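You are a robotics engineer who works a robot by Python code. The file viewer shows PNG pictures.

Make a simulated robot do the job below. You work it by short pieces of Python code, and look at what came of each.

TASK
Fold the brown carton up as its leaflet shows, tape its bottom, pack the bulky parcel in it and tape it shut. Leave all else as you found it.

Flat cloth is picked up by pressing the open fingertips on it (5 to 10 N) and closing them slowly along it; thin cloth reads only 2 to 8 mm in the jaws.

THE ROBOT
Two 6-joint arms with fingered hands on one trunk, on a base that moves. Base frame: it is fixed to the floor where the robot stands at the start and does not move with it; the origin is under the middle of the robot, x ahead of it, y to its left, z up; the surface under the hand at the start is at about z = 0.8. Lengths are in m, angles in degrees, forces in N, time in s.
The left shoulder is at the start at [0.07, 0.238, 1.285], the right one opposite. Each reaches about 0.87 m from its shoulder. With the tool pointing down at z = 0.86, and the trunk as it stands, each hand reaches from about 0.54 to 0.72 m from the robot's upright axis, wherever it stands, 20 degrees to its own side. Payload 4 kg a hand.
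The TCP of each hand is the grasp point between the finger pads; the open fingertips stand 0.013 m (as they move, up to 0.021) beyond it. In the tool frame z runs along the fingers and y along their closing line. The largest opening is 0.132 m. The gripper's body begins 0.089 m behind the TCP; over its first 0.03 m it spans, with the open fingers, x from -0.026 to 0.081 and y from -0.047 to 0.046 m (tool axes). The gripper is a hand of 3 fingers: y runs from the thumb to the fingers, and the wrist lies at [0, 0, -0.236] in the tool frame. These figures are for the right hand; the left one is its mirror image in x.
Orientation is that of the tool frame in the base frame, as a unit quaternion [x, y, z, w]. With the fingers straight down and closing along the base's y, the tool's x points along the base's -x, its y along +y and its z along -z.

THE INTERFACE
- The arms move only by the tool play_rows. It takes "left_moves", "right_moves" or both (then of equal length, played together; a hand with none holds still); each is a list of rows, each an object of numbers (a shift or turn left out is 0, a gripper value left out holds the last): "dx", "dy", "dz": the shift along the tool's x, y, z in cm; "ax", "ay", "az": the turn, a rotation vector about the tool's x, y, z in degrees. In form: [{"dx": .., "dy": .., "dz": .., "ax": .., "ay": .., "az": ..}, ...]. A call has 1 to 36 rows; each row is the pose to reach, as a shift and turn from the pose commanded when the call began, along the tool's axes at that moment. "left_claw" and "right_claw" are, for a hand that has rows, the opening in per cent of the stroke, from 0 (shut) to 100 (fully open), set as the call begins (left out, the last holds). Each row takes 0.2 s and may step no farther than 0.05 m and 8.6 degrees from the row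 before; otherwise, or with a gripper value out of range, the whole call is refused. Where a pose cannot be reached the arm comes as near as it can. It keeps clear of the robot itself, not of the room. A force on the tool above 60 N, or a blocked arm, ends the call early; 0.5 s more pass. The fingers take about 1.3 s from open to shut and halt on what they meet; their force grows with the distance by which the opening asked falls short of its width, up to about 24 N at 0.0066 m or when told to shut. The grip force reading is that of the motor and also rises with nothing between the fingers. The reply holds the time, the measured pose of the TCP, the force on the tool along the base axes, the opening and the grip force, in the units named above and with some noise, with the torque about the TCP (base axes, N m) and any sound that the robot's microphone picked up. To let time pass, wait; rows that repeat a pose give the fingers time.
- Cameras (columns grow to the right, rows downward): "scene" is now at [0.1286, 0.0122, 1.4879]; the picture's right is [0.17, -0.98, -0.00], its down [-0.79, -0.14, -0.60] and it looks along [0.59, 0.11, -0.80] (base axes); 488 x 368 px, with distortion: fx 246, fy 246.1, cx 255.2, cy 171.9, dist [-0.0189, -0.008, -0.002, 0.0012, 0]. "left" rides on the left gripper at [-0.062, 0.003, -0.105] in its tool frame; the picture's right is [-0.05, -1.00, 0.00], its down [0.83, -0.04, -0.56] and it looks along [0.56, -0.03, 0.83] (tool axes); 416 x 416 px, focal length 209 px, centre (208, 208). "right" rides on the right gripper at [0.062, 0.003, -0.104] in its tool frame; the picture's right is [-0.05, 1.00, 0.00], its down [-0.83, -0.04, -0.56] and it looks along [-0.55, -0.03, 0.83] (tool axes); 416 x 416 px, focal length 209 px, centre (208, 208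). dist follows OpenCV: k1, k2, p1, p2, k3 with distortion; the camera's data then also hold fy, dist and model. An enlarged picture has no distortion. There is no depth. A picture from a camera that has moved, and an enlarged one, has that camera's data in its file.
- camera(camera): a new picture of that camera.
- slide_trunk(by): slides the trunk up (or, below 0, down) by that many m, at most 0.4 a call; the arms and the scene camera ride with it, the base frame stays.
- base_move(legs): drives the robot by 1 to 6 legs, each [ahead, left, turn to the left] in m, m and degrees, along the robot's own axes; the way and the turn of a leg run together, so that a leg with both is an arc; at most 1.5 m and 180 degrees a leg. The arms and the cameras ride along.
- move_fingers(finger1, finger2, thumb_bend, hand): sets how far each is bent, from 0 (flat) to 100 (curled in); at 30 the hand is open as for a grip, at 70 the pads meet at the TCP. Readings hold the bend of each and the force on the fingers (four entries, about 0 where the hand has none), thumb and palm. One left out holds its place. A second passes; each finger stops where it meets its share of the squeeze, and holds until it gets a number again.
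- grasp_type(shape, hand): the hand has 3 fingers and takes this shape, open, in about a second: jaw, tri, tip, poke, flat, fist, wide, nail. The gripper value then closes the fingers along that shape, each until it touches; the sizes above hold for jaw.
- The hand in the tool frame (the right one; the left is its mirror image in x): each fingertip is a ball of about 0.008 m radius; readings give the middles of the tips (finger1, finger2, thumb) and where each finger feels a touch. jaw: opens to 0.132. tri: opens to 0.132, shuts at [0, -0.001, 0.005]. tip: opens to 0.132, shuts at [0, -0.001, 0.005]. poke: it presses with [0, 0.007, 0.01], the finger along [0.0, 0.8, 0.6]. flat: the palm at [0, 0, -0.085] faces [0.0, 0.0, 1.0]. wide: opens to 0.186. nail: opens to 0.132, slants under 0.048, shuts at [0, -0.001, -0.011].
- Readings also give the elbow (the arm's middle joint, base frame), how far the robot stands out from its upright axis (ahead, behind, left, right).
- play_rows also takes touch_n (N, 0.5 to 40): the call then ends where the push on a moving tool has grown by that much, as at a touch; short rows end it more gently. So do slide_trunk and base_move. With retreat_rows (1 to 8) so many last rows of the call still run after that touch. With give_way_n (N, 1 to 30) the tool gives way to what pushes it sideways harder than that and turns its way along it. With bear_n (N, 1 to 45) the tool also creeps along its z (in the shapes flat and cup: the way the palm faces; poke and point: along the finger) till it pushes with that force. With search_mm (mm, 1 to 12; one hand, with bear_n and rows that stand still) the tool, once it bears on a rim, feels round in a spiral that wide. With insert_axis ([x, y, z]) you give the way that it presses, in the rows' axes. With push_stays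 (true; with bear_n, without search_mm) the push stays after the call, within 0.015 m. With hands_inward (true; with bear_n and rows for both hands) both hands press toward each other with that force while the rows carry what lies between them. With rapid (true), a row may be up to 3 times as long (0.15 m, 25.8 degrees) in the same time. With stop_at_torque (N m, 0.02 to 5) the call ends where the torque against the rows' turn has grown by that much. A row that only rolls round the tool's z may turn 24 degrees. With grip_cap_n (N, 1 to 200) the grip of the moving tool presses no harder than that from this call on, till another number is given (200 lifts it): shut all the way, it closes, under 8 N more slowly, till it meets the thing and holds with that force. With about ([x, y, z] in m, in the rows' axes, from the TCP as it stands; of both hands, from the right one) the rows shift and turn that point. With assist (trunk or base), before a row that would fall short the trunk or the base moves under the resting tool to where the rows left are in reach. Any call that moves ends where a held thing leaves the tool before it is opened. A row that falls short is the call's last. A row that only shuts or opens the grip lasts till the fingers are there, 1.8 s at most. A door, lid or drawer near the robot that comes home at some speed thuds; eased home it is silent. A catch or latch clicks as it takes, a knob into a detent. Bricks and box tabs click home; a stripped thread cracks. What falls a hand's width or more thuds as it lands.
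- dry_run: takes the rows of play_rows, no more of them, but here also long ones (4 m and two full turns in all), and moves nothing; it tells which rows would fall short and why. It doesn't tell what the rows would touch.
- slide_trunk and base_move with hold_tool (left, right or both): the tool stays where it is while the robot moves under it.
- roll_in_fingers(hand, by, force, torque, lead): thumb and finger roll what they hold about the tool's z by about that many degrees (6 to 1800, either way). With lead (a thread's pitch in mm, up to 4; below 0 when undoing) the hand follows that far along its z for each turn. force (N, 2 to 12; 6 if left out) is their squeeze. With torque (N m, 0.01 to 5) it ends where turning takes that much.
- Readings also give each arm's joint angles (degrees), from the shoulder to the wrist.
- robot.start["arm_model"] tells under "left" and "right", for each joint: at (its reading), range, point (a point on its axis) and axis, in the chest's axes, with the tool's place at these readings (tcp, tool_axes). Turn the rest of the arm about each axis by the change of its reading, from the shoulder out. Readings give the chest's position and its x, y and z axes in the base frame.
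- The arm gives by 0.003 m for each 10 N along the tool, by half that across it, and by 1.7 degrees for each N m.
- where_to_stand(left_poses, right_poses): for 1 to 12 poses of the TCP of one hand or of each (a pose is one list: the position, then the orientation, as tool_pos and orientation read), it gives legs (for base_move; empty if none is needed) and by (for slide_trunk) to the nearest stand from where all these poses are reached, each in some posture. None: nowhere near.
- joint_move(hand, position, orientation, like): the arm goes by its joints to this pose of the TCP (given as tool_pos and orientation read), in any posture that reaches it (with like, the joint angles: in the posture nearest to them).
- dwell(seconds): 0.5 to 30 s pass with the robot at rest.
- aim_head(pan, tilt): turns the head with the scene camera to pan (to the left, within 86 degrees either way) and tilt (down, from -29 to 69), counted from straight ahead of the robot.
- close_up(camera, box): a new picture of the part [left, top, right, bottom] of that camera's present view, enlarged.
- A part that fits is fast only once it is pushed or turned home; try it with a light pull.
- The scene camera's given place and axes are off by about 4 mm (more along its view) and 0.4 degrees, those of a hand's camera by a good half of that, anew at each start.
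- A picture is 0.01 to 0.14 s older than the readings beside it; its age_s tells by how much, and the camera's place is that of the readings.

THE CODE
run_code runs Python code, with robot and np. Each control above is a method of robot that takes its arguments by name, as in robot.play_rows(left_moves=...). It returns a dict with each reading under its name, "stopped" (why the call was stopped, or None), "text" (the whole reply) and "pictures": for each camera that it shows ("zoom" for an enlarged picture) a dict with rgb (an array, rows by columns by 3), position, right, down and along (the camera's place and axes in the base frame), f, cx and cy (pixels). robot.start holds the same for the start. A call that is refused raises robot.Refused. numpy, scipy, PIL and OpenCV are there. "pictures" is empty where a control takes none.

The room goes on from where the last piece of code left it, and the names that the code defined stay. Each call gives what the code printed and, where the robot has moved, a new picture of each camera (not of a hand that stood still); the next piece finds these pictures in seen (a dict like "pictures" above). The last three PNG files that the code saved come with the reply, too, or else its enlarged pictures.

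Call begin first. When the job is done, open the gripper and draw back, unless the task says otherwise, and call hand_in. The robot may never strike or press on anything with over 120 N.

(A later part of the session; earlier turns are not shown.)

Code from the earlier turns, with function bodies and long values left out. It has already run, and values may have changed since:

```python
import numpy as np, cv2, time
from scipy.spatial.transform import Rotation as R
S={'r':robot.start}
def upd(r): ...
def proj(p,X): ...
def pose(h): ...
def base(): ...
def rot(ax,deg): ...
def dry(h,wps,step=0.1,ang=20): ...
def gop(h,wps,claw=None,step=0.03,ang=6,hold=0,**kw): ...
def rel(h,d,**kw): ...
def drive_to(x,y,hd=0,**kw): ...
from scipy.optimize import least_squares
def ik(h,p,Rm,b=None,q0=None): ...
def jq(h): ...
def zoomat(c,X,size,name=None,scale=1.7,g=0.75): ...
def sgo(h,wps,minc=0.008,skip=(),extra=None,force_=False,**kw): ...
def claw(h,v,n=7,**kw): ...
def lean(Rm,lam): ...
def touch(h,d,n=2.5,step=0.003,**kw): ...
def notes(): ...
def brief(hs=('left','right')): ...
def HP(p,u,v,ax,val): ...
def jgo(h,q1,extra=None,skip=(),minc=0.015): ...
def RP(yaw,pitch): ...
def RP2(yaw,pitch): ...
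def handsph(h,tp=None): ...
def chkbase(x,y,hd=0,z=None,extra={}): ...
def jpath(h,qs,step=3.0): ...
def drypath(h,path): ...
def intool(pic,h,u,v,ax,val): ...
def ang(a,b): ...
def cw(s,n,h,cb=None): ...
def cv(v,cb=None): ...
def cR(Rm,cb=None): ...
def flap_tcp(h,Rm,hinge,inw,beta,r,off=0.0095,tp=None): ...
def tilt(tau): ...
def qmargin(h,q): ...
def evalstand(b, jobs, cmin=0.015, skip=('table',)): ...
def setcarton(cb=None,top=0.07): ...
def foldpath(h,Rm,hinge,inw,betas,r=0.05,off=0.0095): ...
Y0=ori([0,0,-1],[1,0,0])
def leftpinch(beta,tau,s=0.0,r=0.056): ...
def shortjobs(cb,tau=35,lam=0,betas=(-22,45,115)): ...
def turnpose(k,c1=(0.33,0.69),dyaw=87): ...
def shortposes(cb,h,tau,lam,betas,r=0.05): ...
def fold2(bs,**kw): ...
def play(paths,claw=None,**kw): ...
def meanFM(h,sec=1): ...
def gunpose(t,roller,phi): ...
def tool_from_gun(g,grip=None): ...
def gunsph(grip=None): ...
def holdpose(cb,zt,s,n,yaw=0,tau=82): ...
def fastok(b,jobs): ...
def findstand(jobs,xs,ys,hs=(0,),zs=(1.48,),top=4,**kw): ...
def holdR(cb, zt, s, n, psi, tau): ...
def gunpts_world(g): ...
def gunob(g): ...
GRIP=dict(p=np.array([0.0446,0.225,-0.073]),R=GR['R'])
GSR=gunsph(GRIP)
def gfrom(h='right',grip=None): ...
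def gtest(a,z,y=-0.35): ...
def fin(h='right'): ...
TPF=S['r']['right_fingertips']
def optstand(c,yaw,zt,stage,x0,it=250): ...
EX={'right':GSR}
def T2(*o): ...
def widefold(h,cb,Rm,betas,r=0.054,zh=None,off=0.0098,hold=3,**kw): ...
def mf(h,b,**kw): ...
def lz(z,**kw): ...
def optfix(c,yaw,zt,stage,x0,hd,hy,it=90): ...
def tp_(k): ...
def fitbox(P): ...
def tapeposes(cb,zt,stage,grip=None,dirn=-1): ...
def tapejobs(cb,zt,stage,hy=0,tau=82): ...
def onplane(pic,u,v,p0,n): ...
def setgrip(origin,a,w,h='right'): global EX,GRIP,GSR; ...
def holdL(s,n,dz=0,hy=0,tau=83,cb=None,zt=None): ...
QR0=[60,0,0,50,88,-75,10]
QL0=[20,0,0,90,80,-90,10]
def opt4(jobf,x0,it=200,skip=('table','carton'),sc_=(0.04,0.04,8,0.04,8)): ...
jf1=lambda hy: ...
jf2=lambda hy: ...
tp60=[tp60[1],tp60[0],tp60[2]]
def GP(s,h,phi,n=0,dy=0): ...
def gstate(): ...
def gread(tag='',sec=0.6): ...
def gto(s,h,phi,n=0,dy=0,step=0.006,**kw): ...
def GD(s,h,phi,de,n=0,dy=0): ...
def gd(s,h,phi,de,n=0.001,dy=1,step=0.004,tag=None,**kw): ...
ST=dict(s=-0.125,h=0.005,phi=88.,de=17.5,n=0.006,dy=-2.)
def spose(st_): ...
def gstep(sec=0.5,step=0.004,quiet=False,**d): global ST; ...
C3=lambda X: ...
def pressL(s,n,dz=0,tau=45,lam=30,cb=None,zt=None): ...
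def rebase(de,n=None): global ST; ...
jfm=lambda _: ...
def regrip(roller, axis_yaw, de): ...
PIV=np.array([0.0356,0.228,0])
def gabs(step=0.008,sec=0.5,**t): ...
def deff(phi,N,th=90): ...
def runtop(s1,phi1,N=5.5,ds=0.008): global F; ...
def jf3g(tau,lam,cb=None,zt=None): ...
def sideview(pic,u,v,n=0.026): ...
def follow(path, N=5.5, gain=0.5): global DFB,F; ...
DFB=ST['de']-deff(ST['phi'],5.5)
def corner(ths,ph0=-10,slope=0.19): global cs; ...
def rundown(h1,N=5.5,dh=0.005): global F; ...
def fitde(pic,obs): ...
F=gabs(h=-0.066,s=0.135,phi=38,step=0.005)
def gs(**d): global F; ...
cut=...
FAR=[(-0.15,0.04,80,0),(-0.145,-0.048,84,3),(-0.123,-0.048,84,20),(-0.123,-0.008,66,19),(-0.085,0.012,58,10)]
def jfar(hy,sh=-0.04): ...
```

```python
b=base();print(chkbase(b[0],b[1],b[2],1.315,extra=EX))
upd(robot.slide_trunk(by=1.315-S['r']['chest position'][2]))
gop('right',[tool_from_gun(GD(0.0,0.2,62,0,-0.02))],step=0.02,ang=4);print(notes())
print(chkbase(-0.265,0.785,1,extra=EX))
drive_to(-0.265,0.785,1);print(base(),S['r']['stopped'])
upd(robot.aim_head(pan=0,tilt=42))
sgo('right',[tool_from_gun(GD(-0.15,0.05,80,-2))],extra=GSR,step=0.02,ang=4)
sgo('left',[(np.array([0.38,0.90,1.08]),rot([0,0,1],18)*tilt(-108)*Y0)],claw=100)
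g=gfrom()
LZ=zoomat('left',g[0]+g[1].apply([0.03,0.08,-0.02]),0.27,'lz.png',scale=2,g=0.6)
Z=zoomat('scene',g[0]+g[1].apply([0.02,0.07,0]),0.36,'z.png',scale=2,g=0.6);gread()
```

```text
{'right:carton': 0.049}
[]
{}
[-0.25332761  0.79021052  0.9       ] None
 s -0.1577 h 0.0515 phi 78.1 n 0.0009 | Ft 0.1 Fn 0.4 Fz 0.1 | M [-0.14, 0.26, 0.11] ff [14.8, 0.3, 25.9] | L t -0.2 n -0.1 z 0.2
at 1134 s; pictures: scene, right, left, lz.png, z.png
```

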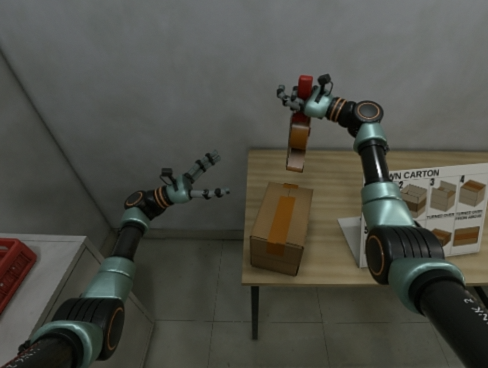

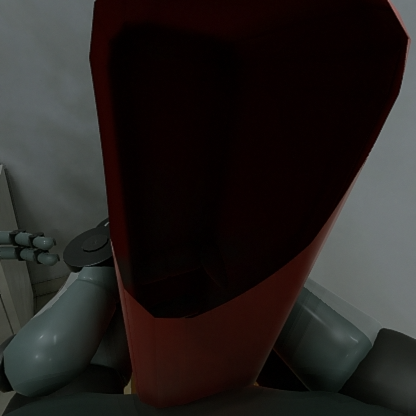

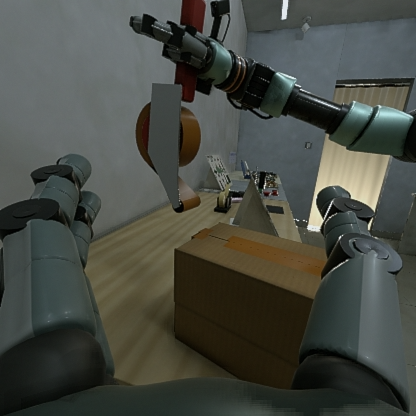

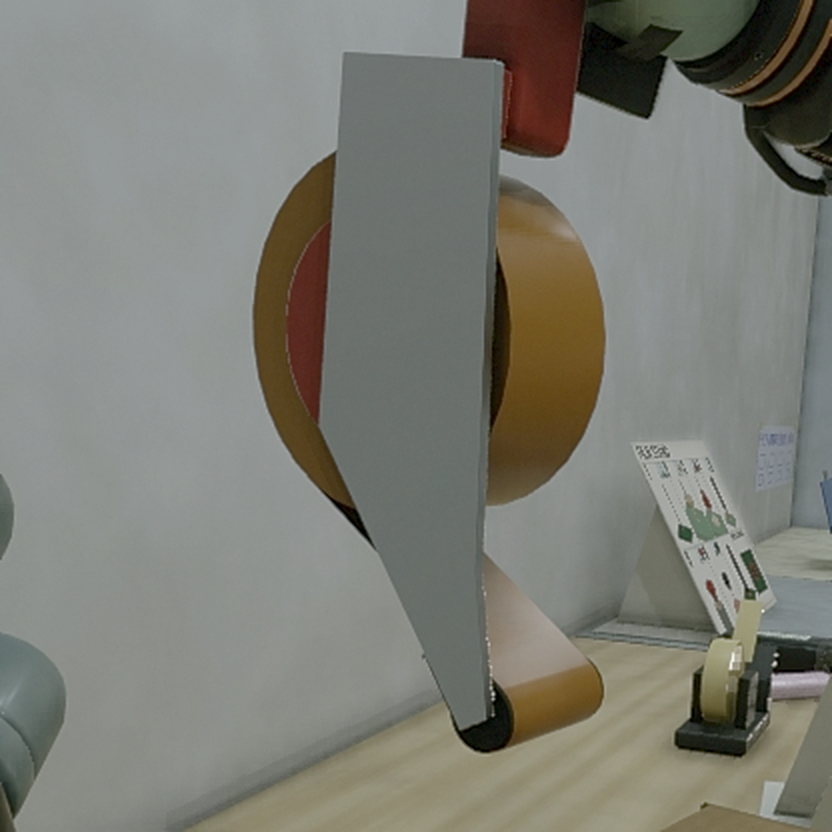

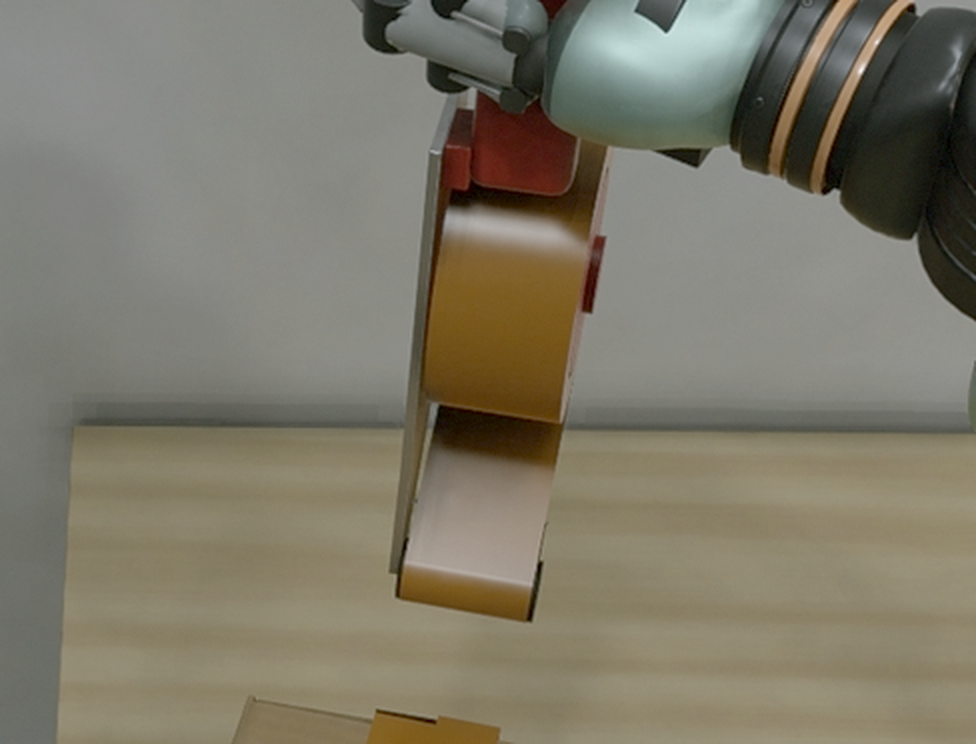

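```python
GPT=dict(A=(0.0187,0.1803,-0.0296),B=(0.0754,0.18,-0.0296),K=(0.0754,0.0739,-0.0296),f1=(-0.0055,0.0009,-0.0296),f2=(0.0044,-0.006,-0.0296),rL=(0,0,-0.026),rR=(0,0,0.026))
def fitgun(obs):
    g=gfrom()
    def res(x):
        Rg=R.from_rotvec(x[3:])*g[1];o=g[0]+x[:3]
        return np.concatenate([proj(pic,o+Rg.apply(GPT[k]))[0]*pic['scale']-uv for pic,k,uv in obs])
    r=least_squares(res,np.zeros(6));Rg=R.from_rotvec(r.x[3:])*g[1];o=g[0]+r.x[:3]
    print('res',res(r.x).round(0).tolist());print('roller',np.round(C3(o),4),'rot in gun axes',np.degrees(g[1].inv().apply(r.x[3:])).round(1),'pivot shift',g[1].inv().apply(o+Rg.apply(PIV)-g[0]-g[1].apply(PIV)).round(4))
    return o,Rg,-np.degrees(g[1].inv().apply(r.x[3:]))[2]*-1
o,Rg,de_=fitgun([(LZ,'A',(494,60)),(Z,'A',(430,151)),(LZ,'B',(343,52)),(Z,'B',(447,97)),(LZ,'K',(319,428)),(LZ,'f1',(488,720)),(Z,'f1',(390,572)),(LZ,'f2',(459,733)),(LZ,'rL',(484,714)),(Z,'rL',(402,567)),(Z,'rR',(537,591))])
print(de_)
```

```text
res [8.0, 10.0, -10.0, 4.0, 3.0, 4.0, 1.0, -47.0, 1.0, 4.0, 2.0, 6.0, -1.0, 3.0, 4.0, 2.0, -1.0, 6.0, -1.0, 0.0, 1.0, -3.0]
roller [-0.1426  0.0463 -0.0026] rot in gun axes [-1.   1.1 -2.7] pivot shift [-0.005  -0.004  -0.0012]
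-2.7446185417507554
at 1134 s; pictures: none, as the robot has not moved
```

```python
def adopt(o,Rg,de):
    w=Rg.apply([0,0,1]);pv=o+Rg.apply(PIV);R2=rot(w,-de)*Rg
    setgrip(pv-R2.apply(PIV),R2.apply([0,1,0]),w);print(GRIP['p'].round(4),GRIP['R'].as_matrix().round(3).tolist());rebase(de)
o,Rg,de_=fitgun([(LZ,'A',(494,60)),(Z,'A',(430,151)),(LZ,'B',(343,52)),(LZ,'K',(319,428)),(LZ,'f1',(488,720)),(Z,'f1',(390,572)),(LZ,'f2',(459,733)),(LZ,'rL',(484,714)),(Z,'rL',(402,567)),(Z,'rR',(537,591))])
adopt(o,Rg,de_)
Z2=zoomat('scene',cw(0,0,0.0),0.36,'z.png',scale=2)
claw('left',60,n=5)
w0=(np.array([0.30,0.90,1.06]),rot([0,0,1],-15)*tilt(-88)*Y0);w1=holdL(-0.04,0.08,0.05,-6);w2=holdL(-0.04,-0.021,0.02,-6)
sgo('left',[w0,w1,w2],skip=('carton',),step=0.015)
def pressdown(h,Ft,n=2.5):
    touch(h,[0,0,-0.04],n=n,step=0.002)
    for k in range(10):
        if meanFM(h,0.5)[0][2]>Ft-0.8: break
        rel(h,[0,0,-0.0015],hold=1)
    brief(h)
pressdown('left',12)
```

```text
res [3.0, 4.0, -4.0, -5.0, 1.0, 3.0, 1.0, 1.0, 1.0, 0.0, -2.0, -1.0, 3.0, -2.0, -1.0, 1.0, -2.0, -3.0, 1.0, -5.0]
roller [-0.1424  0.0477 -0.0023] rot in gun axes [-0.6  0.4 -3.6] pivot shift [-0.0016 -0.0032  0.0006]
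[ 0.0686  0.2354 -0.0721] [[-0.094, 0.939, 0.331], [0.996, 0.087, 0.036], [0.005, 0.333, -0.943]]
{'s': -0.1423, 'h': 0.0477, 'phi': np.float64(81.7131), 'de': np.float64(-3.5981), 'n': 0.0009, 'dy': np.float64(0.3848)}
1151.2  l [0.2608, 0.7236, 0.98] F[-1.1, -0.1, 11.3] ff[0.0, 11.4, 0.0]
at 1151 s; pictures: scene, left, z.png
```

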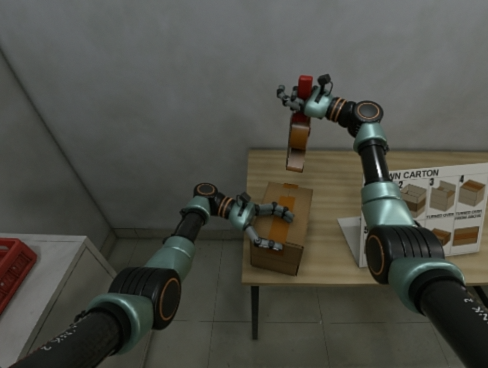

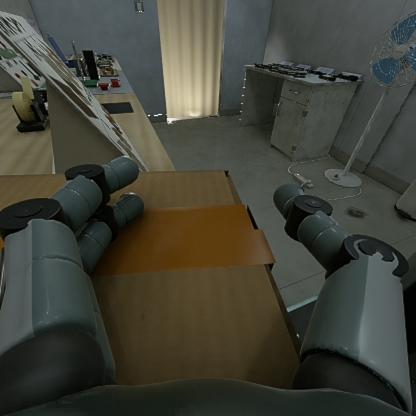

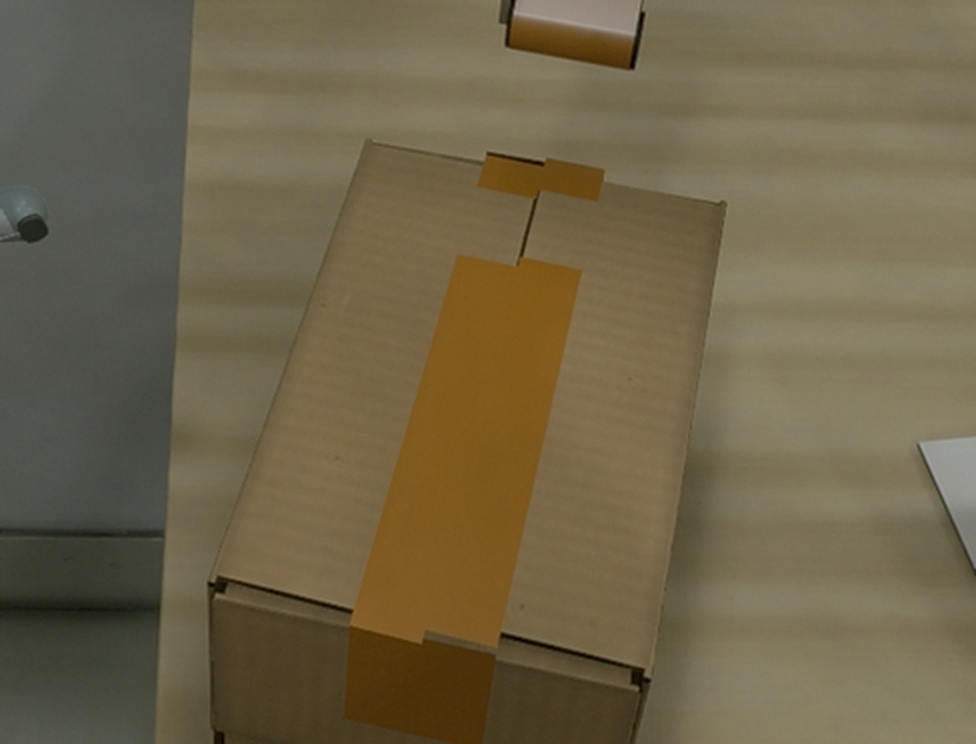

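```python
print([np.round(C3(HP(Z2,u,v,2,0.962)),4).tolist() for u,v in ((368,140),(725,202),(651,680),(210,582),(540,192),(424,636))])
gabs(s=-0.142,h=-0.05,phi=84,n=0.003,dy=1.5,step=0.01)
gabs(s=-0.124,step=0.004)
def presswall(N,sg=-1,mx=16):
    global F
    for k in range(mx):
        F=gstep(de=-sg*float(np.clip((N+0.4-sg*F[0])*1.3,0.7,3)))
        if sg*F[0]>N: break
F=gread();presswall(5.3)
Zr=zoomat('scene',cw(0.11,0,0.03),0.3,'z.png',scale=2)
```

```text
[[-0.1047, -0.001, 0.071], [-0.1093, -0.001, -0.0729], [0.1089, -0.001, -0.0724], [0.1128, -0.001, 0.0726], [-0.0947, -0.001, -0.0015], [0.1131, -0.001, 0.0002]]
[-0.142 -0.0500 84 -3.6] s -0.1546 h -0.0522 phi 80.4 n -0.0042 | Ft 0.1 Fn -0.2 Fz 0.1 | M [-0.07, 0.25, 0.08] ff [14.3, 0.3, 25.8] | L t 2.1 n 0.3 z 11.9  
[-0.124 -0.0500 84 -3.6] s -0.1381 h -0.0511 phi 80.4 n -0.0029 | Ft -0.2 Fn -0.1 Fz -0.3 | M [-0.07, 0.28, 0.11] ff [14.1, 0.3, 25.8] | L t 2.1 n 0.8 z 11.9  
 s -0.1381 h -0.0511 phi 80.4 n -0.0033 | Ft -0.1 Fn -0.3 Fz -0.3 | M [-0.06, 0.25, 0.08] ff [14.2, 0.3, 25.8] | L t 2.5 n 0.1 z 11.9  
[-0.124 -0.0500 84 -0.6] s -0.1280 h -0.0507 phi 82.7 n -0.0034 | Ft -1.7 Fn 0.2 Fz -0.3 | M [0.07, 0.46, -0.2] ff [9.8, 0.5, 28.2] | L t 2.5 n 0.2 z 11.4  
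[-0.124 -0.0500 84 2.4] s -0.1191 h -0.0507 phi 85.2 n -0.0032 | Ft -2.5 Fn 0.8 Fz 0.3 | M [0.13, 0.51, -0.41] ff [6.0, 1.4, 28.0] | L t 2.8 n 0.7 z 11.6  
[-0.124 -0.0500 84 5.4] s -0.1074 h -0.0514 phi 88.4 n -0.0041 | Ft -2.4 Fn 0.4 Fz -0.4 | M [0.14, 0.54, -0.48] ff [3.9, 2.8, 28.0] | L t 2.8 n 0.5 z 11.8  
[-0.124 -0.0500 84 8.4] s -0.0955 h -0.0477 phi 91.2 n -0.0054 | Ft -3.3 Fn 0.3 Fz -0.3 | M [0.17, 0.6, -0.55] ff [2.3, 5.7, 28.3] | L t 2.7 n -0.2 z 12.2  
[-0.124 -0.0500 84 11.4] s -0.0843 h -0.0464 phi 94.0 n -0.0048 | Ft -3.7 Fn 0.1 Fz -0.2 | M [0.26, 0.54, -0.67] ff [1.4, 9.7, 28.7] | L t 2.6 n 1.0 z 12.2  
[-0.124 -0.0500 84 14.0] s -0.0765 h -0.0441 phi 96.3 n -0.0057 | Ft -4.0 Fn 0.4 Fz -0.4 | M [0.27, 0.58, -0.74] ff [0.8, 14.0, 28.8] | L t 2.4 n -0.1 z 12.1  
[-0.124 -0.0500 84 16.2] s -0.0687 h -0.0419 phi 98.2 n -0.0070 | Ft -4.3 Fn 0.6 Fz 0.2 | M [0.27, 0.64, -0.88] ff [0.5, 18.7, 29.1] | L t 2.7 n 0.2 z 12.2  
[-0.124 -0.0500 84 18.1] s -0.0618 h -0.0392 phi 99.9 n -0.0070 | Ft -5.1 Fn 0.5 Fz -0.5 | M [0.29, 0.66, -0.97] ff [0.4, 22.2, 28.7] | L t 3.1 n 0.3 z 11.7  
[-0.124 -0.0500 84 18.9] s -0.0581 h -0.0380 phi 100.8 n -0.0051 | Ft -5.1 Fn 0.3 Fz 0.1 | M [0.35, 0.6, -1.02] ff [0.3, 24.9, 28.1] | L t 2.9 n -0.6 z 12.3  
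[-0.124 -0.0500 84 19.6] s -0.0568 h -0.0377 phi 101.1 n -0.0051 | Ft -5.5 Fn 0.5 Fz 0.3 | M [0.36, 0.64, -1.07] ff [0.2, 26.3, 28.2] | L t 3.2 n 0.2 z 12.2
at 1171 s; pictures: scene, right, z.png
```

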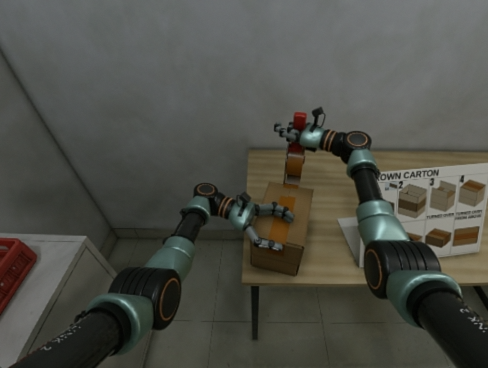

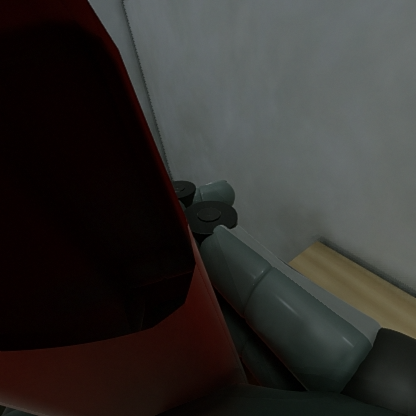

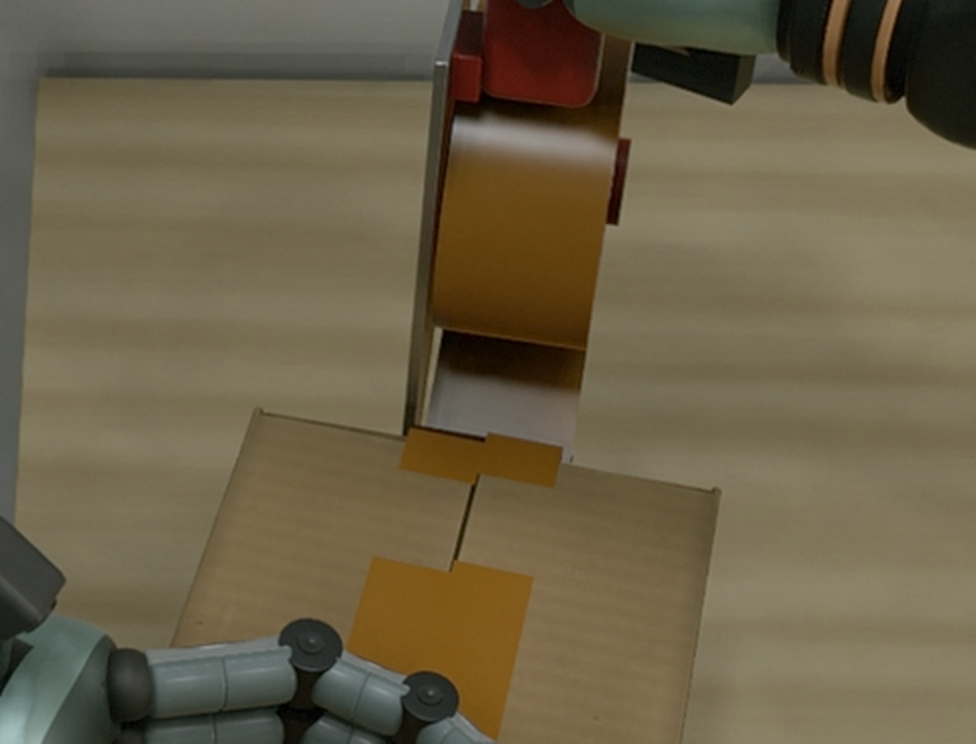

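```python
NT=0.006
def follow(path,N=5.5,gain=0.5,fmax=14):
    global F,DFB
    for s,h,ph,th in path:
        gam=np.radians(np.clip(th-ph-8.9,15,165));k=(1/13)/(0.23*np.sin(gam));Nm=np.hypot(F[0],F[2])
        DFB+=float(np.clip(gain*(N-Nm)/k,-2,2))
        F=gabs(s=s,h=h,phi=ph,de=deff(ph,N,th)+DFB,n=ST['n']+float(np.clip(NT-ST['n'],-0.001,0.001)),step=0.004)
        print('      N %.1f dir %.0f (plan %.0f) dfb %.1f'%(np.hypot(F[0],F[2]),np.degrees(np.arctan2(F[2],F[0]))%360,th,DFB))
        if np.hypot(F[0],F[2])>fmax: raise RuntimeError('force')
DFB=ST['de']-deff(84,5.5,180);print(DFB)
follow([(-0.124,h_,ph,180) for h_,ph in ((-0.045,84),(-0.039,82),(-0.033,79),(-0.027,76),(-0.021,73),(-0.015,70),(-0.010,67),(-0.005,65))],N=5.2)
Zr=zoomat('scene',cw(0.11,0,0.02),0.24,'z.png',scale=2)
```

```text
-3.059864781652429
[-0.124 -0.0450 84 18.2] heard: rip s -0.0596 h -0.0346 phi 100.4 n -0.0055 | Ft -4.1 Fn 0.1 Fz -0.8 | M [0.32, 0.59, -0.82] ff [0.3, 22.5, 28.2] | L t 2.7 n 0.7 z 12.5  
      N 4.2 dir 191 (plan 180) dfb -3.6
[-0.124 -0.0390 82 19.6] s -0.0569 h -0.0307 phi 99.4 n -0.0032 | Ft -5.3 Fn 0.3 Fz -0.7 | M [0.33, 0.63, -1.01] ff [0.2, 26.3, 28.3] | L t 3.1 n 0.4 z 12.1  
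      N 5.3 dir 188 (plan 180) dfb -2.0
[-0.124 -0.0330 79 19.1] heard: rip s -0.0558 h -0.0268 phi 96.0 n -0.0029 | Ft -4.9 Fn -0.1 Fz -0.8 | M [0.3, 0.64, -0.98] ff [0.2, 25.6, 28.5] | L t 3.0 n -0.4 z 12.1  
      N 4.9 dir 189 (plan 180) dfb -2.2
[-0.124 -0.0270 76 19.1] s -0.0575 h -0.0250 phi 93.1 n -0.0021 | Ft -4.5 Fn 0.1 Fz 0.4 | M [0.26, 0.63, -0.93] ff [0.2, 25.0, 28.7] | L t 2.8 n 0.2 z 11.8  
      N 4.5 dir 175 (plan 180) dfb -1.8
[-0.124 -0.0210 73 19.8] s -0.0543 h -0.0218 phi 90.7 n -0.0034 | Ft -5.7 Fn 0.1 Fz -0.1 | M [0.27, 0.67, -1.01] ff [0.1, 27.9, 28.6] | L t 2.6 n 0.2 z 12.0  
      N 5.7 dir 181 (plan 180) dfb -0.8
[-0.124 -0.0150 70 18.7] heard: rip s -0.0569 h -0.0198 phi 87.0 n -0.0010 | Ft -4.8 Fn -0.2 Fz -0.2 | M [0.26, 0.56, -0.74] ff [0.2, 23.8, 28.8] | L t 2.4 n 0.2 z 11.8  
      N 4.8 dir 183 (plan 180) dfb -1.5
[-0.124 -0.0100 67 18.8] s -0.0563 h -0.0182 phi 84.2 n -0.0022 | Ft -4.7 Fn 0.3 Fz -0.0 | M [0.27, 0.54, -0.8] ff [0.1, 24.5, 29.0] | L t 2.8 n 0.4 z 11.6  
      N 4.7 dir 180 (plan 180) dfb -0.9
[-0.124 -0.0050 65 19.2] s -0.0555 h -0.0167 phi 82.4 n -0.0031 | Ft -4.3 Fn 0.3 Fz -0.1 | M [0.24, 0.7, -0.81] ff [0.0, 25.6, 29.0] | L t 2.6 n 0.3 z 12.0  
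      N 4.3 dir 181 (plan 180) dfb -0.2
at 1183 s; pictures: scene, right, z.png
```

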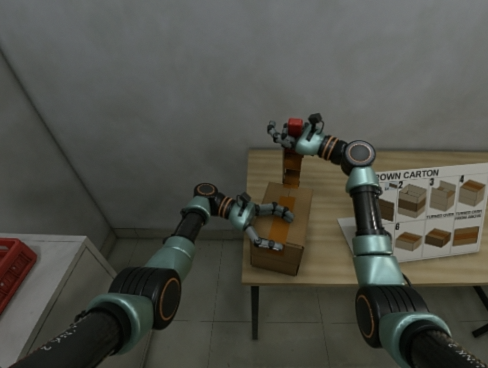

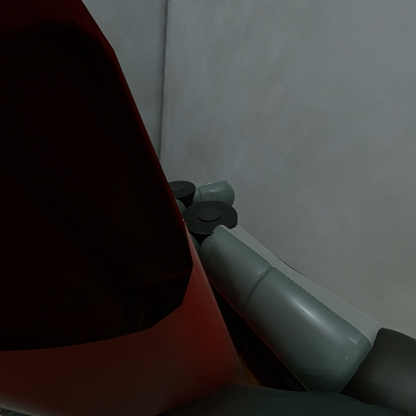

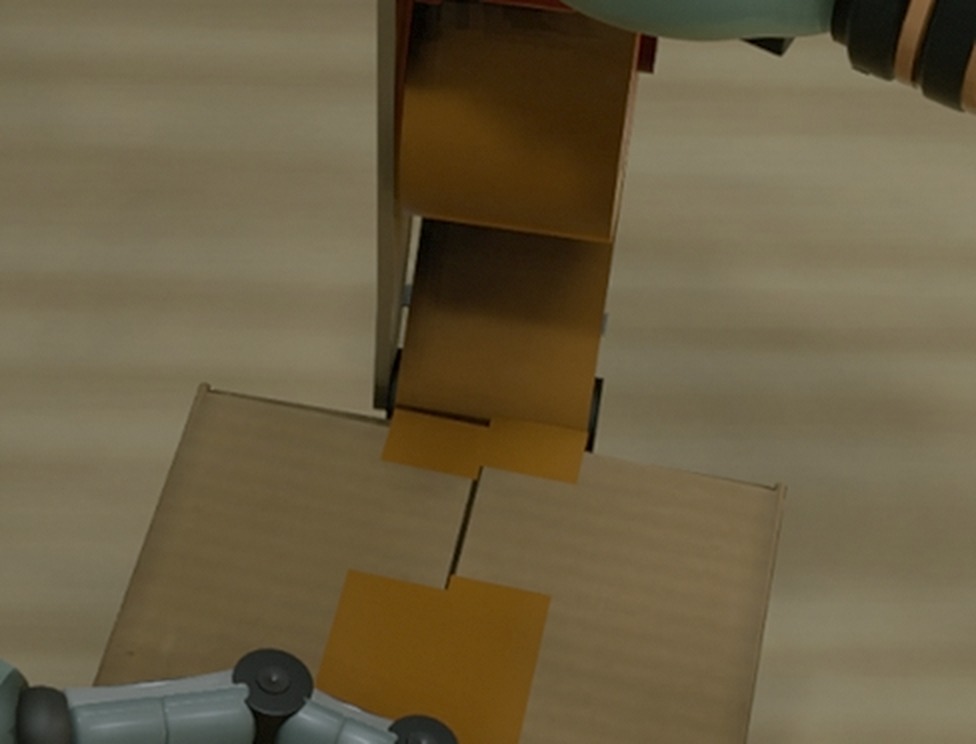

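```python
def farcorner(ths,N=5.2):
    global fch
    for th in ths:
        follow([(-0.109+0.015*np.cos(np.radians(th)),fch+0.015*np.sin(np.radians(th)),58+6*(th-90)/90,th)],N=N)
        if np.hypot(F[0],F[2])>2.5:
            m=np.degrees(np.arctan2(F[2],F[0]))%360;fch+=float(np.clip(0.5*0.015*(np.sin(np.radians(th))-np.sin(np.radians(m))),-0.0012,0.0012))
        else: print('contact weak');break
fch=-0.003
farcorner([174,163,152,141,130,118,105,92]);print(fch)
Zr=zoomat('scene',cw(0.1,0,0.02),0.24,'z.png',scale=2)
```

```text
[-0.124 -0.0014 64 20.6] s -0.0516 h -0.0150 phi 82.0 n -0.0041 | Ft -6.0 Fn 0.3 Fz 0.2 | M [0.25, 0.75, -1.02] ff [0.2, 29.5, 29.2] | L t 2.8 n -0.2 z 11.6  
      N 6.0 dir 178 (plan 174) dfb 1.0
[-0.123 0.0019 63 19.7] heard: rip s -0.0529 h -0.0096 phi 80.6 n -0.0025 | Ft -4.0 Fn 0.4 Fz 2.5 | M [0.18, 0.51, -0.79] ff [0.0, 26.3, 29.1] | L t 2.3 n 0.5 z 11.6  
      N 4.7 dir 149 (plan 163) dfb -0.1
[-0.122 0.0033 62 20.1] s -0.0520 h -0.0090 phi 80.4 n -0.0034 | Ft -3.9 Fn 0.6 Fz 3.5 | M [0.23, 0.45, -0.83] ff [0.1, 27.7, 29.3] | L t 2.0 n 0.2 z 11.5  
      N 5.3 dir 138 (plan 152) dfb 0.6
[-0.121 0.0045 61 19.3] s -0.0517 h -0.0088 phi 79.0 n -0.0038 | Ft -3.9 Fn 0.1 Fz 2.3 | M [0.21, 0.47, -0.74] ff [0.1, 24.8, 29.3] | L t 2.1 n 0.4 z 11.6  
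      N 4.5 dir 150 (plan 141) dfb 0.5
[-0.119 0.0076 61 19.0] s -0.0488 h -0.0065 phi 78.3 n -0.0012 | Ft -3.5 Fn 0.3 Fz 2.0 | M [0.22, 0.55, -0.71] ff [0.1, 25.3, 29.4] | L t 2.0 n -0.0 z 11.4  
      N 4.1 dir 150 (plan 130) dfb 1.4
[-0.116 0.0105 60 18.5] s -0.0465 h -0.0052 phi 77.3 n -0.0035 | Ft -1.7 Fn 1.0 Fz 5.5 | M [0.16, 0.35, -0.4] ff [0.2, 23.4, 29.3] | L t 0.9 n -0.6 z 10.8  
      N 5.7 dir 107 (plan 118) dfb 2.7
[-0.113 0.0112 59 15.5] s -0.0531 h -0.0053 phi 74.0 n -0.0022 | Ft -1.3 Fn 0.4 Fz 1.7 | M [0.01, 0.31, -0.1] ff [0.4, 16.6, 29.0] | L t 1.3 n -0.1 z 10.8  
      N 2.1 dir 127 (plan 105) dfb 2.2
contact weak
-0.003273331593436458
at 1193 s; pictures: scene, right, z.png
```

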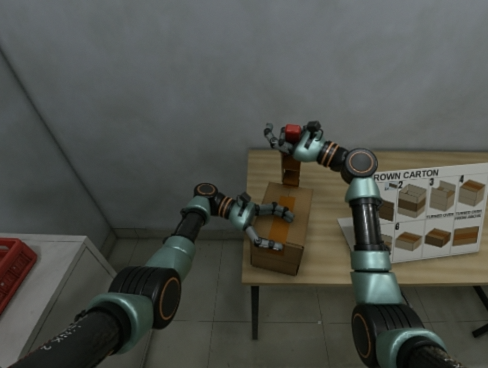

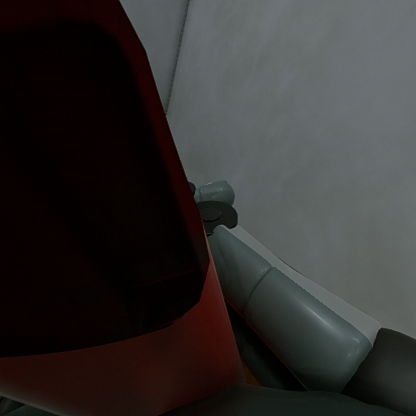

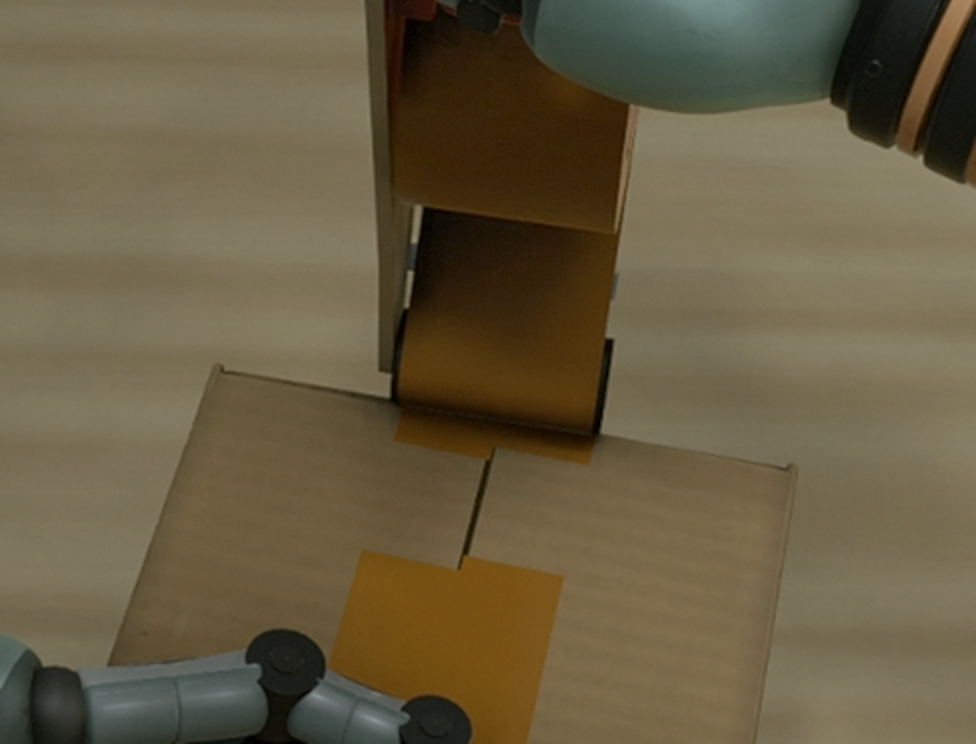

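```python
def runtop(s1,phi1,N=5.5,ds=0.007,decay=0.3):
    global F,DFB
    n=max(1,int(np.ceil(max(abs(s1-ST['s'])/ds,abs(phi1-ST['phi'])/4))));s0,p0=ST['s'],ST['phi']
    DFB=ST['de']-deff(p0,N)
    for i in range(1,n+1):
        ph=p0+(phi1-p0)*i/n;c_=0.0006+0.0118*np.cos(np.radians(ph+8.9))**2
        dh=float(np.clip(0.35*c_*(np.hypot(F[0],F[2])-N),-0.003,0.003));DFB-=float(np.clip(DFB,-decay,decay))
        F=gabs(s=s0+(s1-s0)*i/n,phi=ph,de=deff(ph,N)+DFB,h=ST['h']+dh,n=ST['n']+float(np.clip(NT-ST['n'],-0.001,0.001)),step=0.005)
        if np.hypot(F[0],F[2])>16: raise RuntimeError('force')
runtop(-0.098,58,ds=0.003,decay=0)
print(jq('right'),qmargin('right',jq('right')))
Zr=zoomat('scene',cw(0.08,0,0.02),0.24,'z.png',scale=2)
```

```text
[-0.110 0.0085 59 15.6] s -0.0514 h -0.0075 phi 73.8 n -0.0024 | Ft -1.4 Fn 1.0 Fz 4.8 | M [0.07, 0.32, -0.26] ff [0.1, 19.9, 29.3] | L t 0.9 n -0.4 z 10.3  
[-0.107 0.0081 59 15.6] s -0.0488 h -0.0064 phi 73.5 n -0.0037 | Ft -2.1 Fn 1.0 Fz 3.6 | M [0.16, 0.38, -0.44] ff [0.2, 22.2, 29.4] | L t 0.6 n -0.3 z 11.0  
[-0.104 0.0070 58 15.6] s -0.0476 h -0.0090 phi 72.9 n -0.0034 | Ft -1.9 Fn 0.5 Fz 5.0 | M [0.18, 0.32, -0.46] ff [0.2, 23.3, 29.6] | L t 0.7 n -0.2 z 11.3  
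[-0.101 0.0069 58 15.7] s -0.0437 h -0.0093 phi 72.9 n -0.0038 | Ft -2.1 Fn 1.0 Fz 5.9 | M [0.14, 0.29, -0.52] ff [0.1, 24.5, 29.5] | L t 0.9 n -0.2 z 10.9  
[-0.098 0.0075 58 15.7] s -0.0424 h -0.0086 phi 72.6 n -0.0041 | Ft -2.4 Fn 0.3 Fz 5.9 | M [0.13, 0.29, -0.61] ff [0.1, 26.0, 29.7] | L t 0.5 n -1.0 z 10.6  
[ 26.7  -2.4   0.   93.2  76.5 -59.5   9.2] 14.1885
at 1198 s; pictures: scene, right, z.png
```

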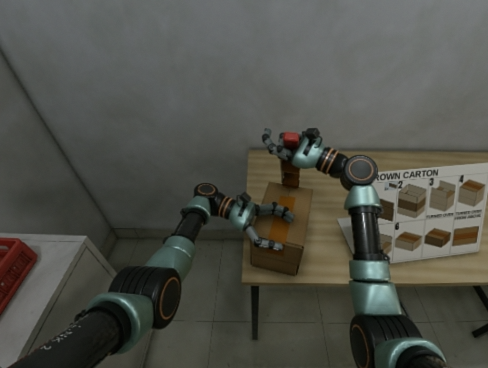

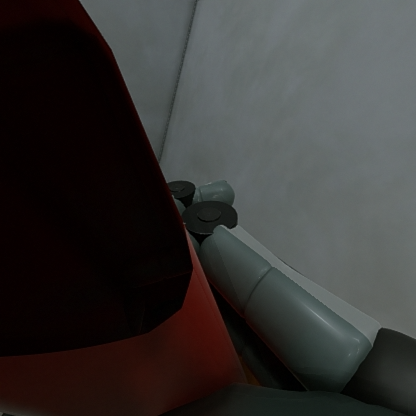

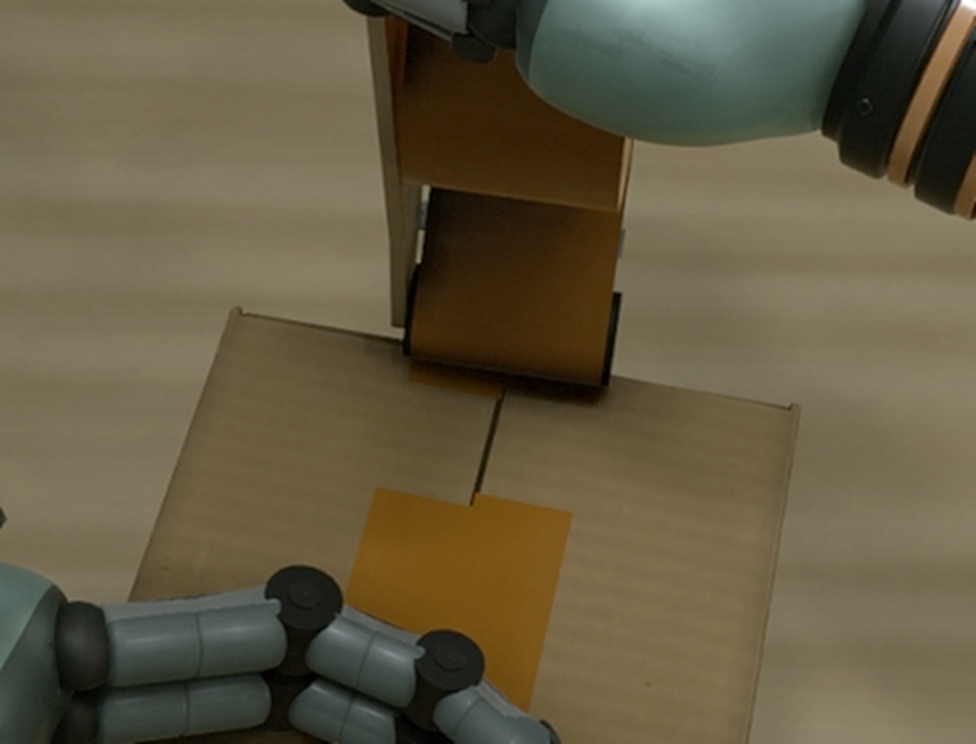

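```python
print(dry('right',[spose({**ST,'s':-0.055,'h':0.012})]).split('\n')[0])
runtop(-0.082,58,ds=0.003,decay=0)
runtop(-0.058,58,ds=0.006)
print(jq('right'),qmargin('right',jq('right')))
Zr=zoomat('scene',cw(0.06,0,0.02),0.24,'z.png',scale=2)
```

```text
every row is in reach
[-0.095 0.0082 58 15.7] s -0.0370 h -0.0073 phi 72.9 n -0.0038 | Ft -0.8 Fn 0.3 Fz 7.5 | M [0.05, 0.07, -0.52] ff [0.1, 24.0, 29.8] | L t 0.2 n 0.5 z 10.5  
[-0.093 0.0099 58 15.7] s -0.0341 h -0.0064 phi 73.2 n -0.0035 | Ft -0.8 Fn -0.1 Fz 6.4 | M [0.07, 0.05, -0.42] ff [0.1, 22.0, 29.6] | L t 0.1 n 0.1 z 10.4  
[-0.090 0.0107 58 15.7] heard: rip s -0.0302 h -0.0069 phi 73.6 n -0.0032 | Ft -0.8 Fn 0.1 Fz 5.4 | M [0.0, 0.03, -0.32] ff [0.1, 19.8, 29.8] | L t 0.7 n 0.1 z 10.6  
[-0.087 0.0107 58 15.7] s -0.0264 h -0.0051 phi 73.4 n -0.0050 | Ft -0.5 Fn -0.2 Fz 5.5 | M [0.05, 0.05, -0.35] ff [0.2, 20.3, 29.8] | L t 0.3 n 0.2 z 10.5  
[-0.085 0.0107 58 15.7] s -0.0243 h -0.0064 phi 73.3 n -0.0046 | Ft -0.9 Fn 0.2 Fz 5.9 | M [0.08, 0.03, -0.38] ff [0.2, 20.6, 29.7] | L t -0.1 n 0.2 z 11.0  
[-0.082 0.0111 58 15.7] s -0.0218 h -0.0060 phi 73.4 n -0.0044 | Ft -0.5 Fn 0.0 Fz 6.0 | M [0.02, 0.07, -0.27] ff [0.2, 20.4, 29.7] | L t 0.0 n 0.3 z 10.6  
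[-0.076 0.0115 58 15.4] s -0.0174 h -0.0046 phi 73.0 n -0.0048 | Ft -0.1 Fn -0.2 Fz 4.4 | M [0.04, 0.06, -0.15] ff [0.2, 18.0, 29.6] | L t 0.4 n 0.4 z 10.6  
[-0.070 0.0106 58 15.1] heard: rip s -0.0123 h -0.0050 phi 72.7 n -0.0049 | Ft -0.1 Fn 0.3 Fz 4.2 | M [0.04, 0.1, -0.21] ff [0.2, 18.5, 29.6] | L t 0.2 n 0.1 z 10.4  
[-0.064 0.0095 58 14.8] s -0.0080 h -0.0056 phi 72.2 n -0.0039 | Ft -0.8 Fn 0.3 Fz 4.6 | M [0.03, 0.07, -0.24] ff [0.2, 18.8, 29.8] | L t 0.3 n 0.3 z 10.9  
[-0.058 0.0088 58 14.5] s -0.0031 h -0.0059 phi 72.3 n -0.0058 | Ft -0.2 Fn -0.2 Fz 4.9 | M [0.04, 0.07, -0.28] ff [0.3, 19.8, 29.8] | L t 0.2 n 0.5 z 10.7  
[ 20.7  -5.    0.  102.8  72.  -61.2  12.4] 7.858500000000001
at 1209 s; pictures: scene, right, z.png
```

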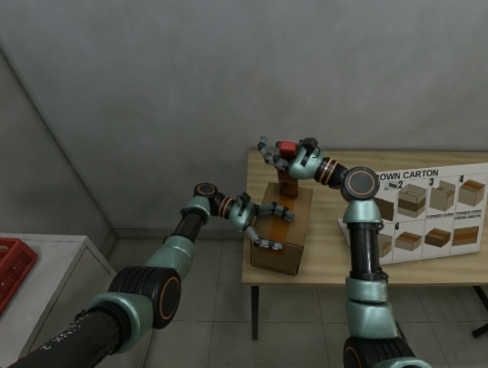

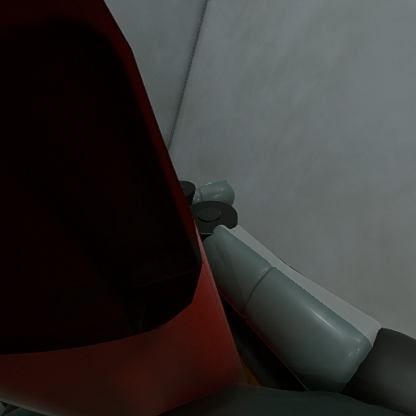

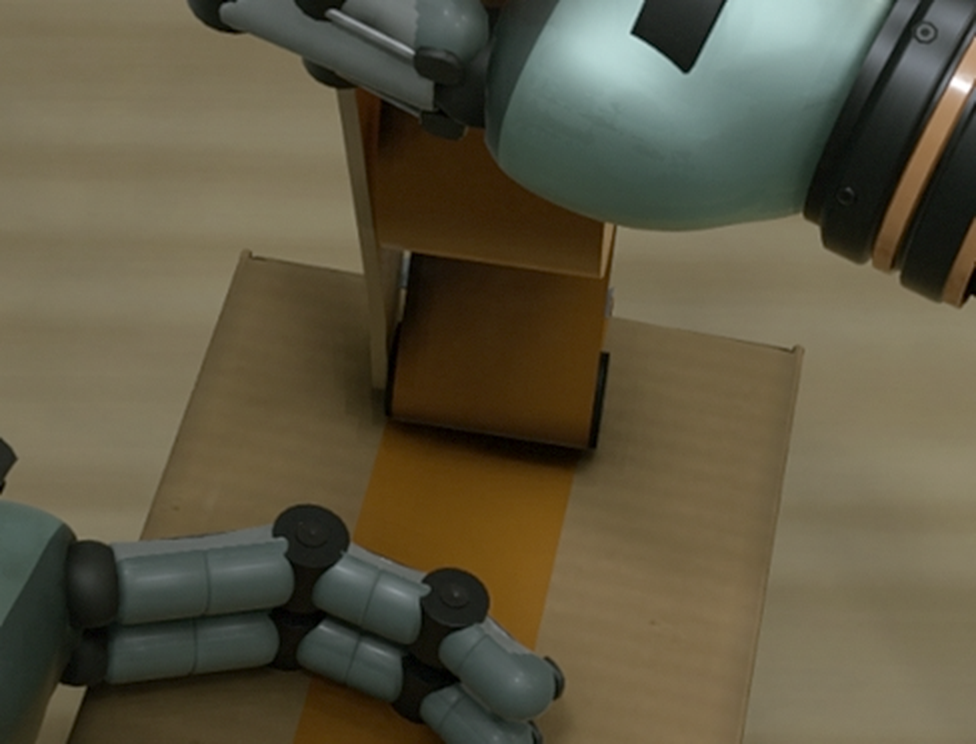

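```python
rel('left',[0,0,0.03],step=0.004)
sgo('left',[holdL(-0.04,0.11,0.06,-6),(np.array([0.33,0.93,1.08]),lean(tilt(-55)*Y0,20))],skip=('carton',),claw=100,step=0.02)
F=gstep(h=0.014,de=-2)
NEAR=[(-0.058,0.025,58,12),(0.035,0.012,40,13),(0.105,0.012,-5,16),(0.125,0,-27,11),(0.123,-0.045,-27,11),(0.13,-0.048,54,-5)]
out=findstand(jf3g(70,22),np.arange(-0.38,-0.27,0.025),(0.97,1.0,1.02),(-12,-15,-19),(1.08,1.12,1.16),top=5,skip=('carton',))
```

```text
[-0.058 0.0228 58 12.5] s -0.0076 h 0.0070 phi 70.7 n -0.0014 | Ft 0.2 Fn 0.2 Fz -0.2 | M [-0.11, 0.22, 0.27] ff [0.8, 9.5, 31.7] | L t -0.3 n -0.1 z 0.0  
12.5 [-0.38, 1.0, -12.0, 1.12] [[[79, 4, 0, 33, 92, -71, -3], [33, 6, 0, 106, 93, -67, 3]], [[67, -14, 0, 33, 58, -64, -1], [67, -14, 0, 33, 58, -64, -1]]]
10.6 [-0.355, 1.0, -15.0, 1.08] [[[80, 1, 0, 38, 90, -71, 4], [37, 2, 0, 109, 89, -70, 11]], [[58, -13, 0, 57, 51, -72, 13], [58, -13, 0, 57, 51, -72, 13]]]
9.6 [-0.355, 1.0, -15.0, 1.12] [[[75, 1, 0, 42, 90, -71, 2], [32, 2, 0, 109, 91, -70, 5]], [[55, -13, 0, 55, 52, -70, 8], [55, -13, 0, 55, 52, -70, 8]]]
9.5 [-0.355, 0.97, -12.0, 1.08] [[[75, 2, 0, 51, 86, -69, 11], [35, 1, 0, 114, 84, -69, 13]], [[58, -14, 0, 57, 52, -75, 11], [58, -14, 0, 57, 52, -75, 11]]]
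9.1 [-0.355, 1.0, -15.0, 1.16] [[[70, 1, 0, 44, 91, -71, -1], [27, 2, 0, 108, 93, -70, -2]], [[53, -13, 0, 52, 54, -68, 3], [53, -13, 0, 52, 54, -68, 3]]]
at 1218 s; pictures: scene, right, left
```

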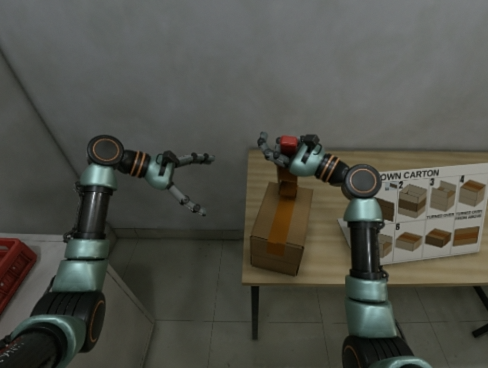

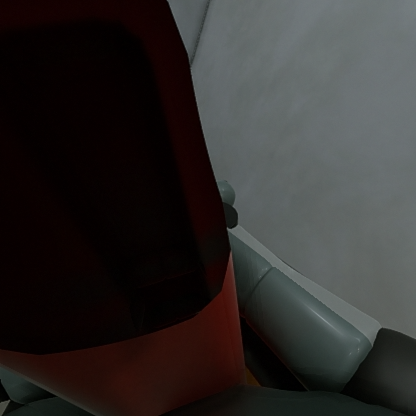

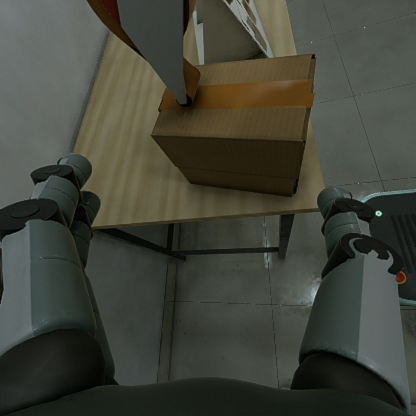

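```python
def holdmove(stops,z=None,which='both'):
    hs=('left','right') if which=='both' else (which,);zc=S['r']['chest position'][2];hd0=base()[2]
    for x,y,hd in stops:
        for b_ in ((x,y,hd0,zc),(x,y,hd,zc)):
            for h in hs:
                q,e=ik(h,*pose(h),b_,jq(h) if jq(h)[3]>25 else (QR0 if h=='right' else QL0))
                if e>1e-3 or qmargin(h,q)<2: raise RuntimeError('hold move: %s %s %s'%(h,b_,q.round()))
        hd0=hd
    p0={h:pose(h)[0] for h in hs}
    for x,y,hd in stops:
        r=drive_to(x,y,hd,hold_tool=which)
        if r and r['stopped']: raise RuntimeError(r['stopped'])
    if z is not None: upd(robot.slide_trunk(by=z-S['r']['chest position'][2],hold_tool=which))
    print(base().round(3),S['r']['chest position'][2],S['r']['stopped'],{h:(pose(h)[0]-p0[h]).round(4).tolist() for h in hs})
holdmove([(-0.29,0.92,-13),(-0.375,1.0,-13)],1.11)
upd(robot.aim_head(pan=0,tilt=35))
rebase(12.5);gread()
Zr=zoomat('scene',cw(0.05,0,0.01),0.26,'z.png',scale=2)
LZ=zoomat('left',cw(0.05,0.0,0.01),0.22,'lz.png',scale=2,g=0.55)
```

```text
Traceback (most recent call last):
  File "code224", line 15, in <module>
    holdmove([(-0.29,0.92,-13),(-0.375,1.0,-13)],1.11)
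    ~~~~~~~~^^^^^^^^^^^^^^^^^^^^^^^^^^^^^^^^^^^^^^^^^^
  File "code224", line 7, in holdmove
    if e>1e-3 or qmargin(h,q)<2: raise RuntimeError('hold move: %s %s %s'%(h,b_,q.round()))
                                 ^^^^^^^^^^^^^^^^^^^^^^^^^^^^^^^^^^^^^^^^^^^^^^^^^^^^^^^^^^
RuntimeError: hold move: right (-0.375, 1.0, -13, 1.3127) [ 71.   3.   0.  14. 100. -75. -31.]
at 1218 s; pictures: none, as the robot has not moved
```

```python
holdmove([(-0.29,0.92,-13)],1.12)
holdmove([(-0.375,1.0,-13)])
upd(robot.aim_head(pan=0,tilt=35))
rebase(12.5);gread()
Zr=zoomat('scene',cw(0.05,0,0.01),0.26,'z.png',scale=2)
LZ=zoomat('left',cw(0.05,0.0,0.01),0.22,'lz.png',scale=2,g=0.55)
```

```text
[ -0.295   0.919 -12.8  ] 1.1227 None {'left': [-0.0009, -0.0006, -0.0006], 'right': [0.0008, -0.0009, 0.0007]}
[ -0.372   1.002 -12.6  ] 1.1234 None {'left': [0.0005, -0.0023, 0.0002], 'right': [0.0018, -0.003, -0.0023]}
{'s': -0.0601, 'h': 0.0197, 'phi': np.float64(57.8861), 'de': 12.5, 'n': -0.0003, 'dy': np.float64(1.2143)}
 s -0.0121 h 0.0052 phi 70.4 n -0.0048 | Ft -0.2 Fn 0.0 Fz -0.1 | M [-0.1, 0.17, 0.26] ff [1.3, 6.9, 31.6] | L t -0.2 n -0.1 z 0.1
at 1231 s; pictures: scene, right, z.png, lz.png
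```

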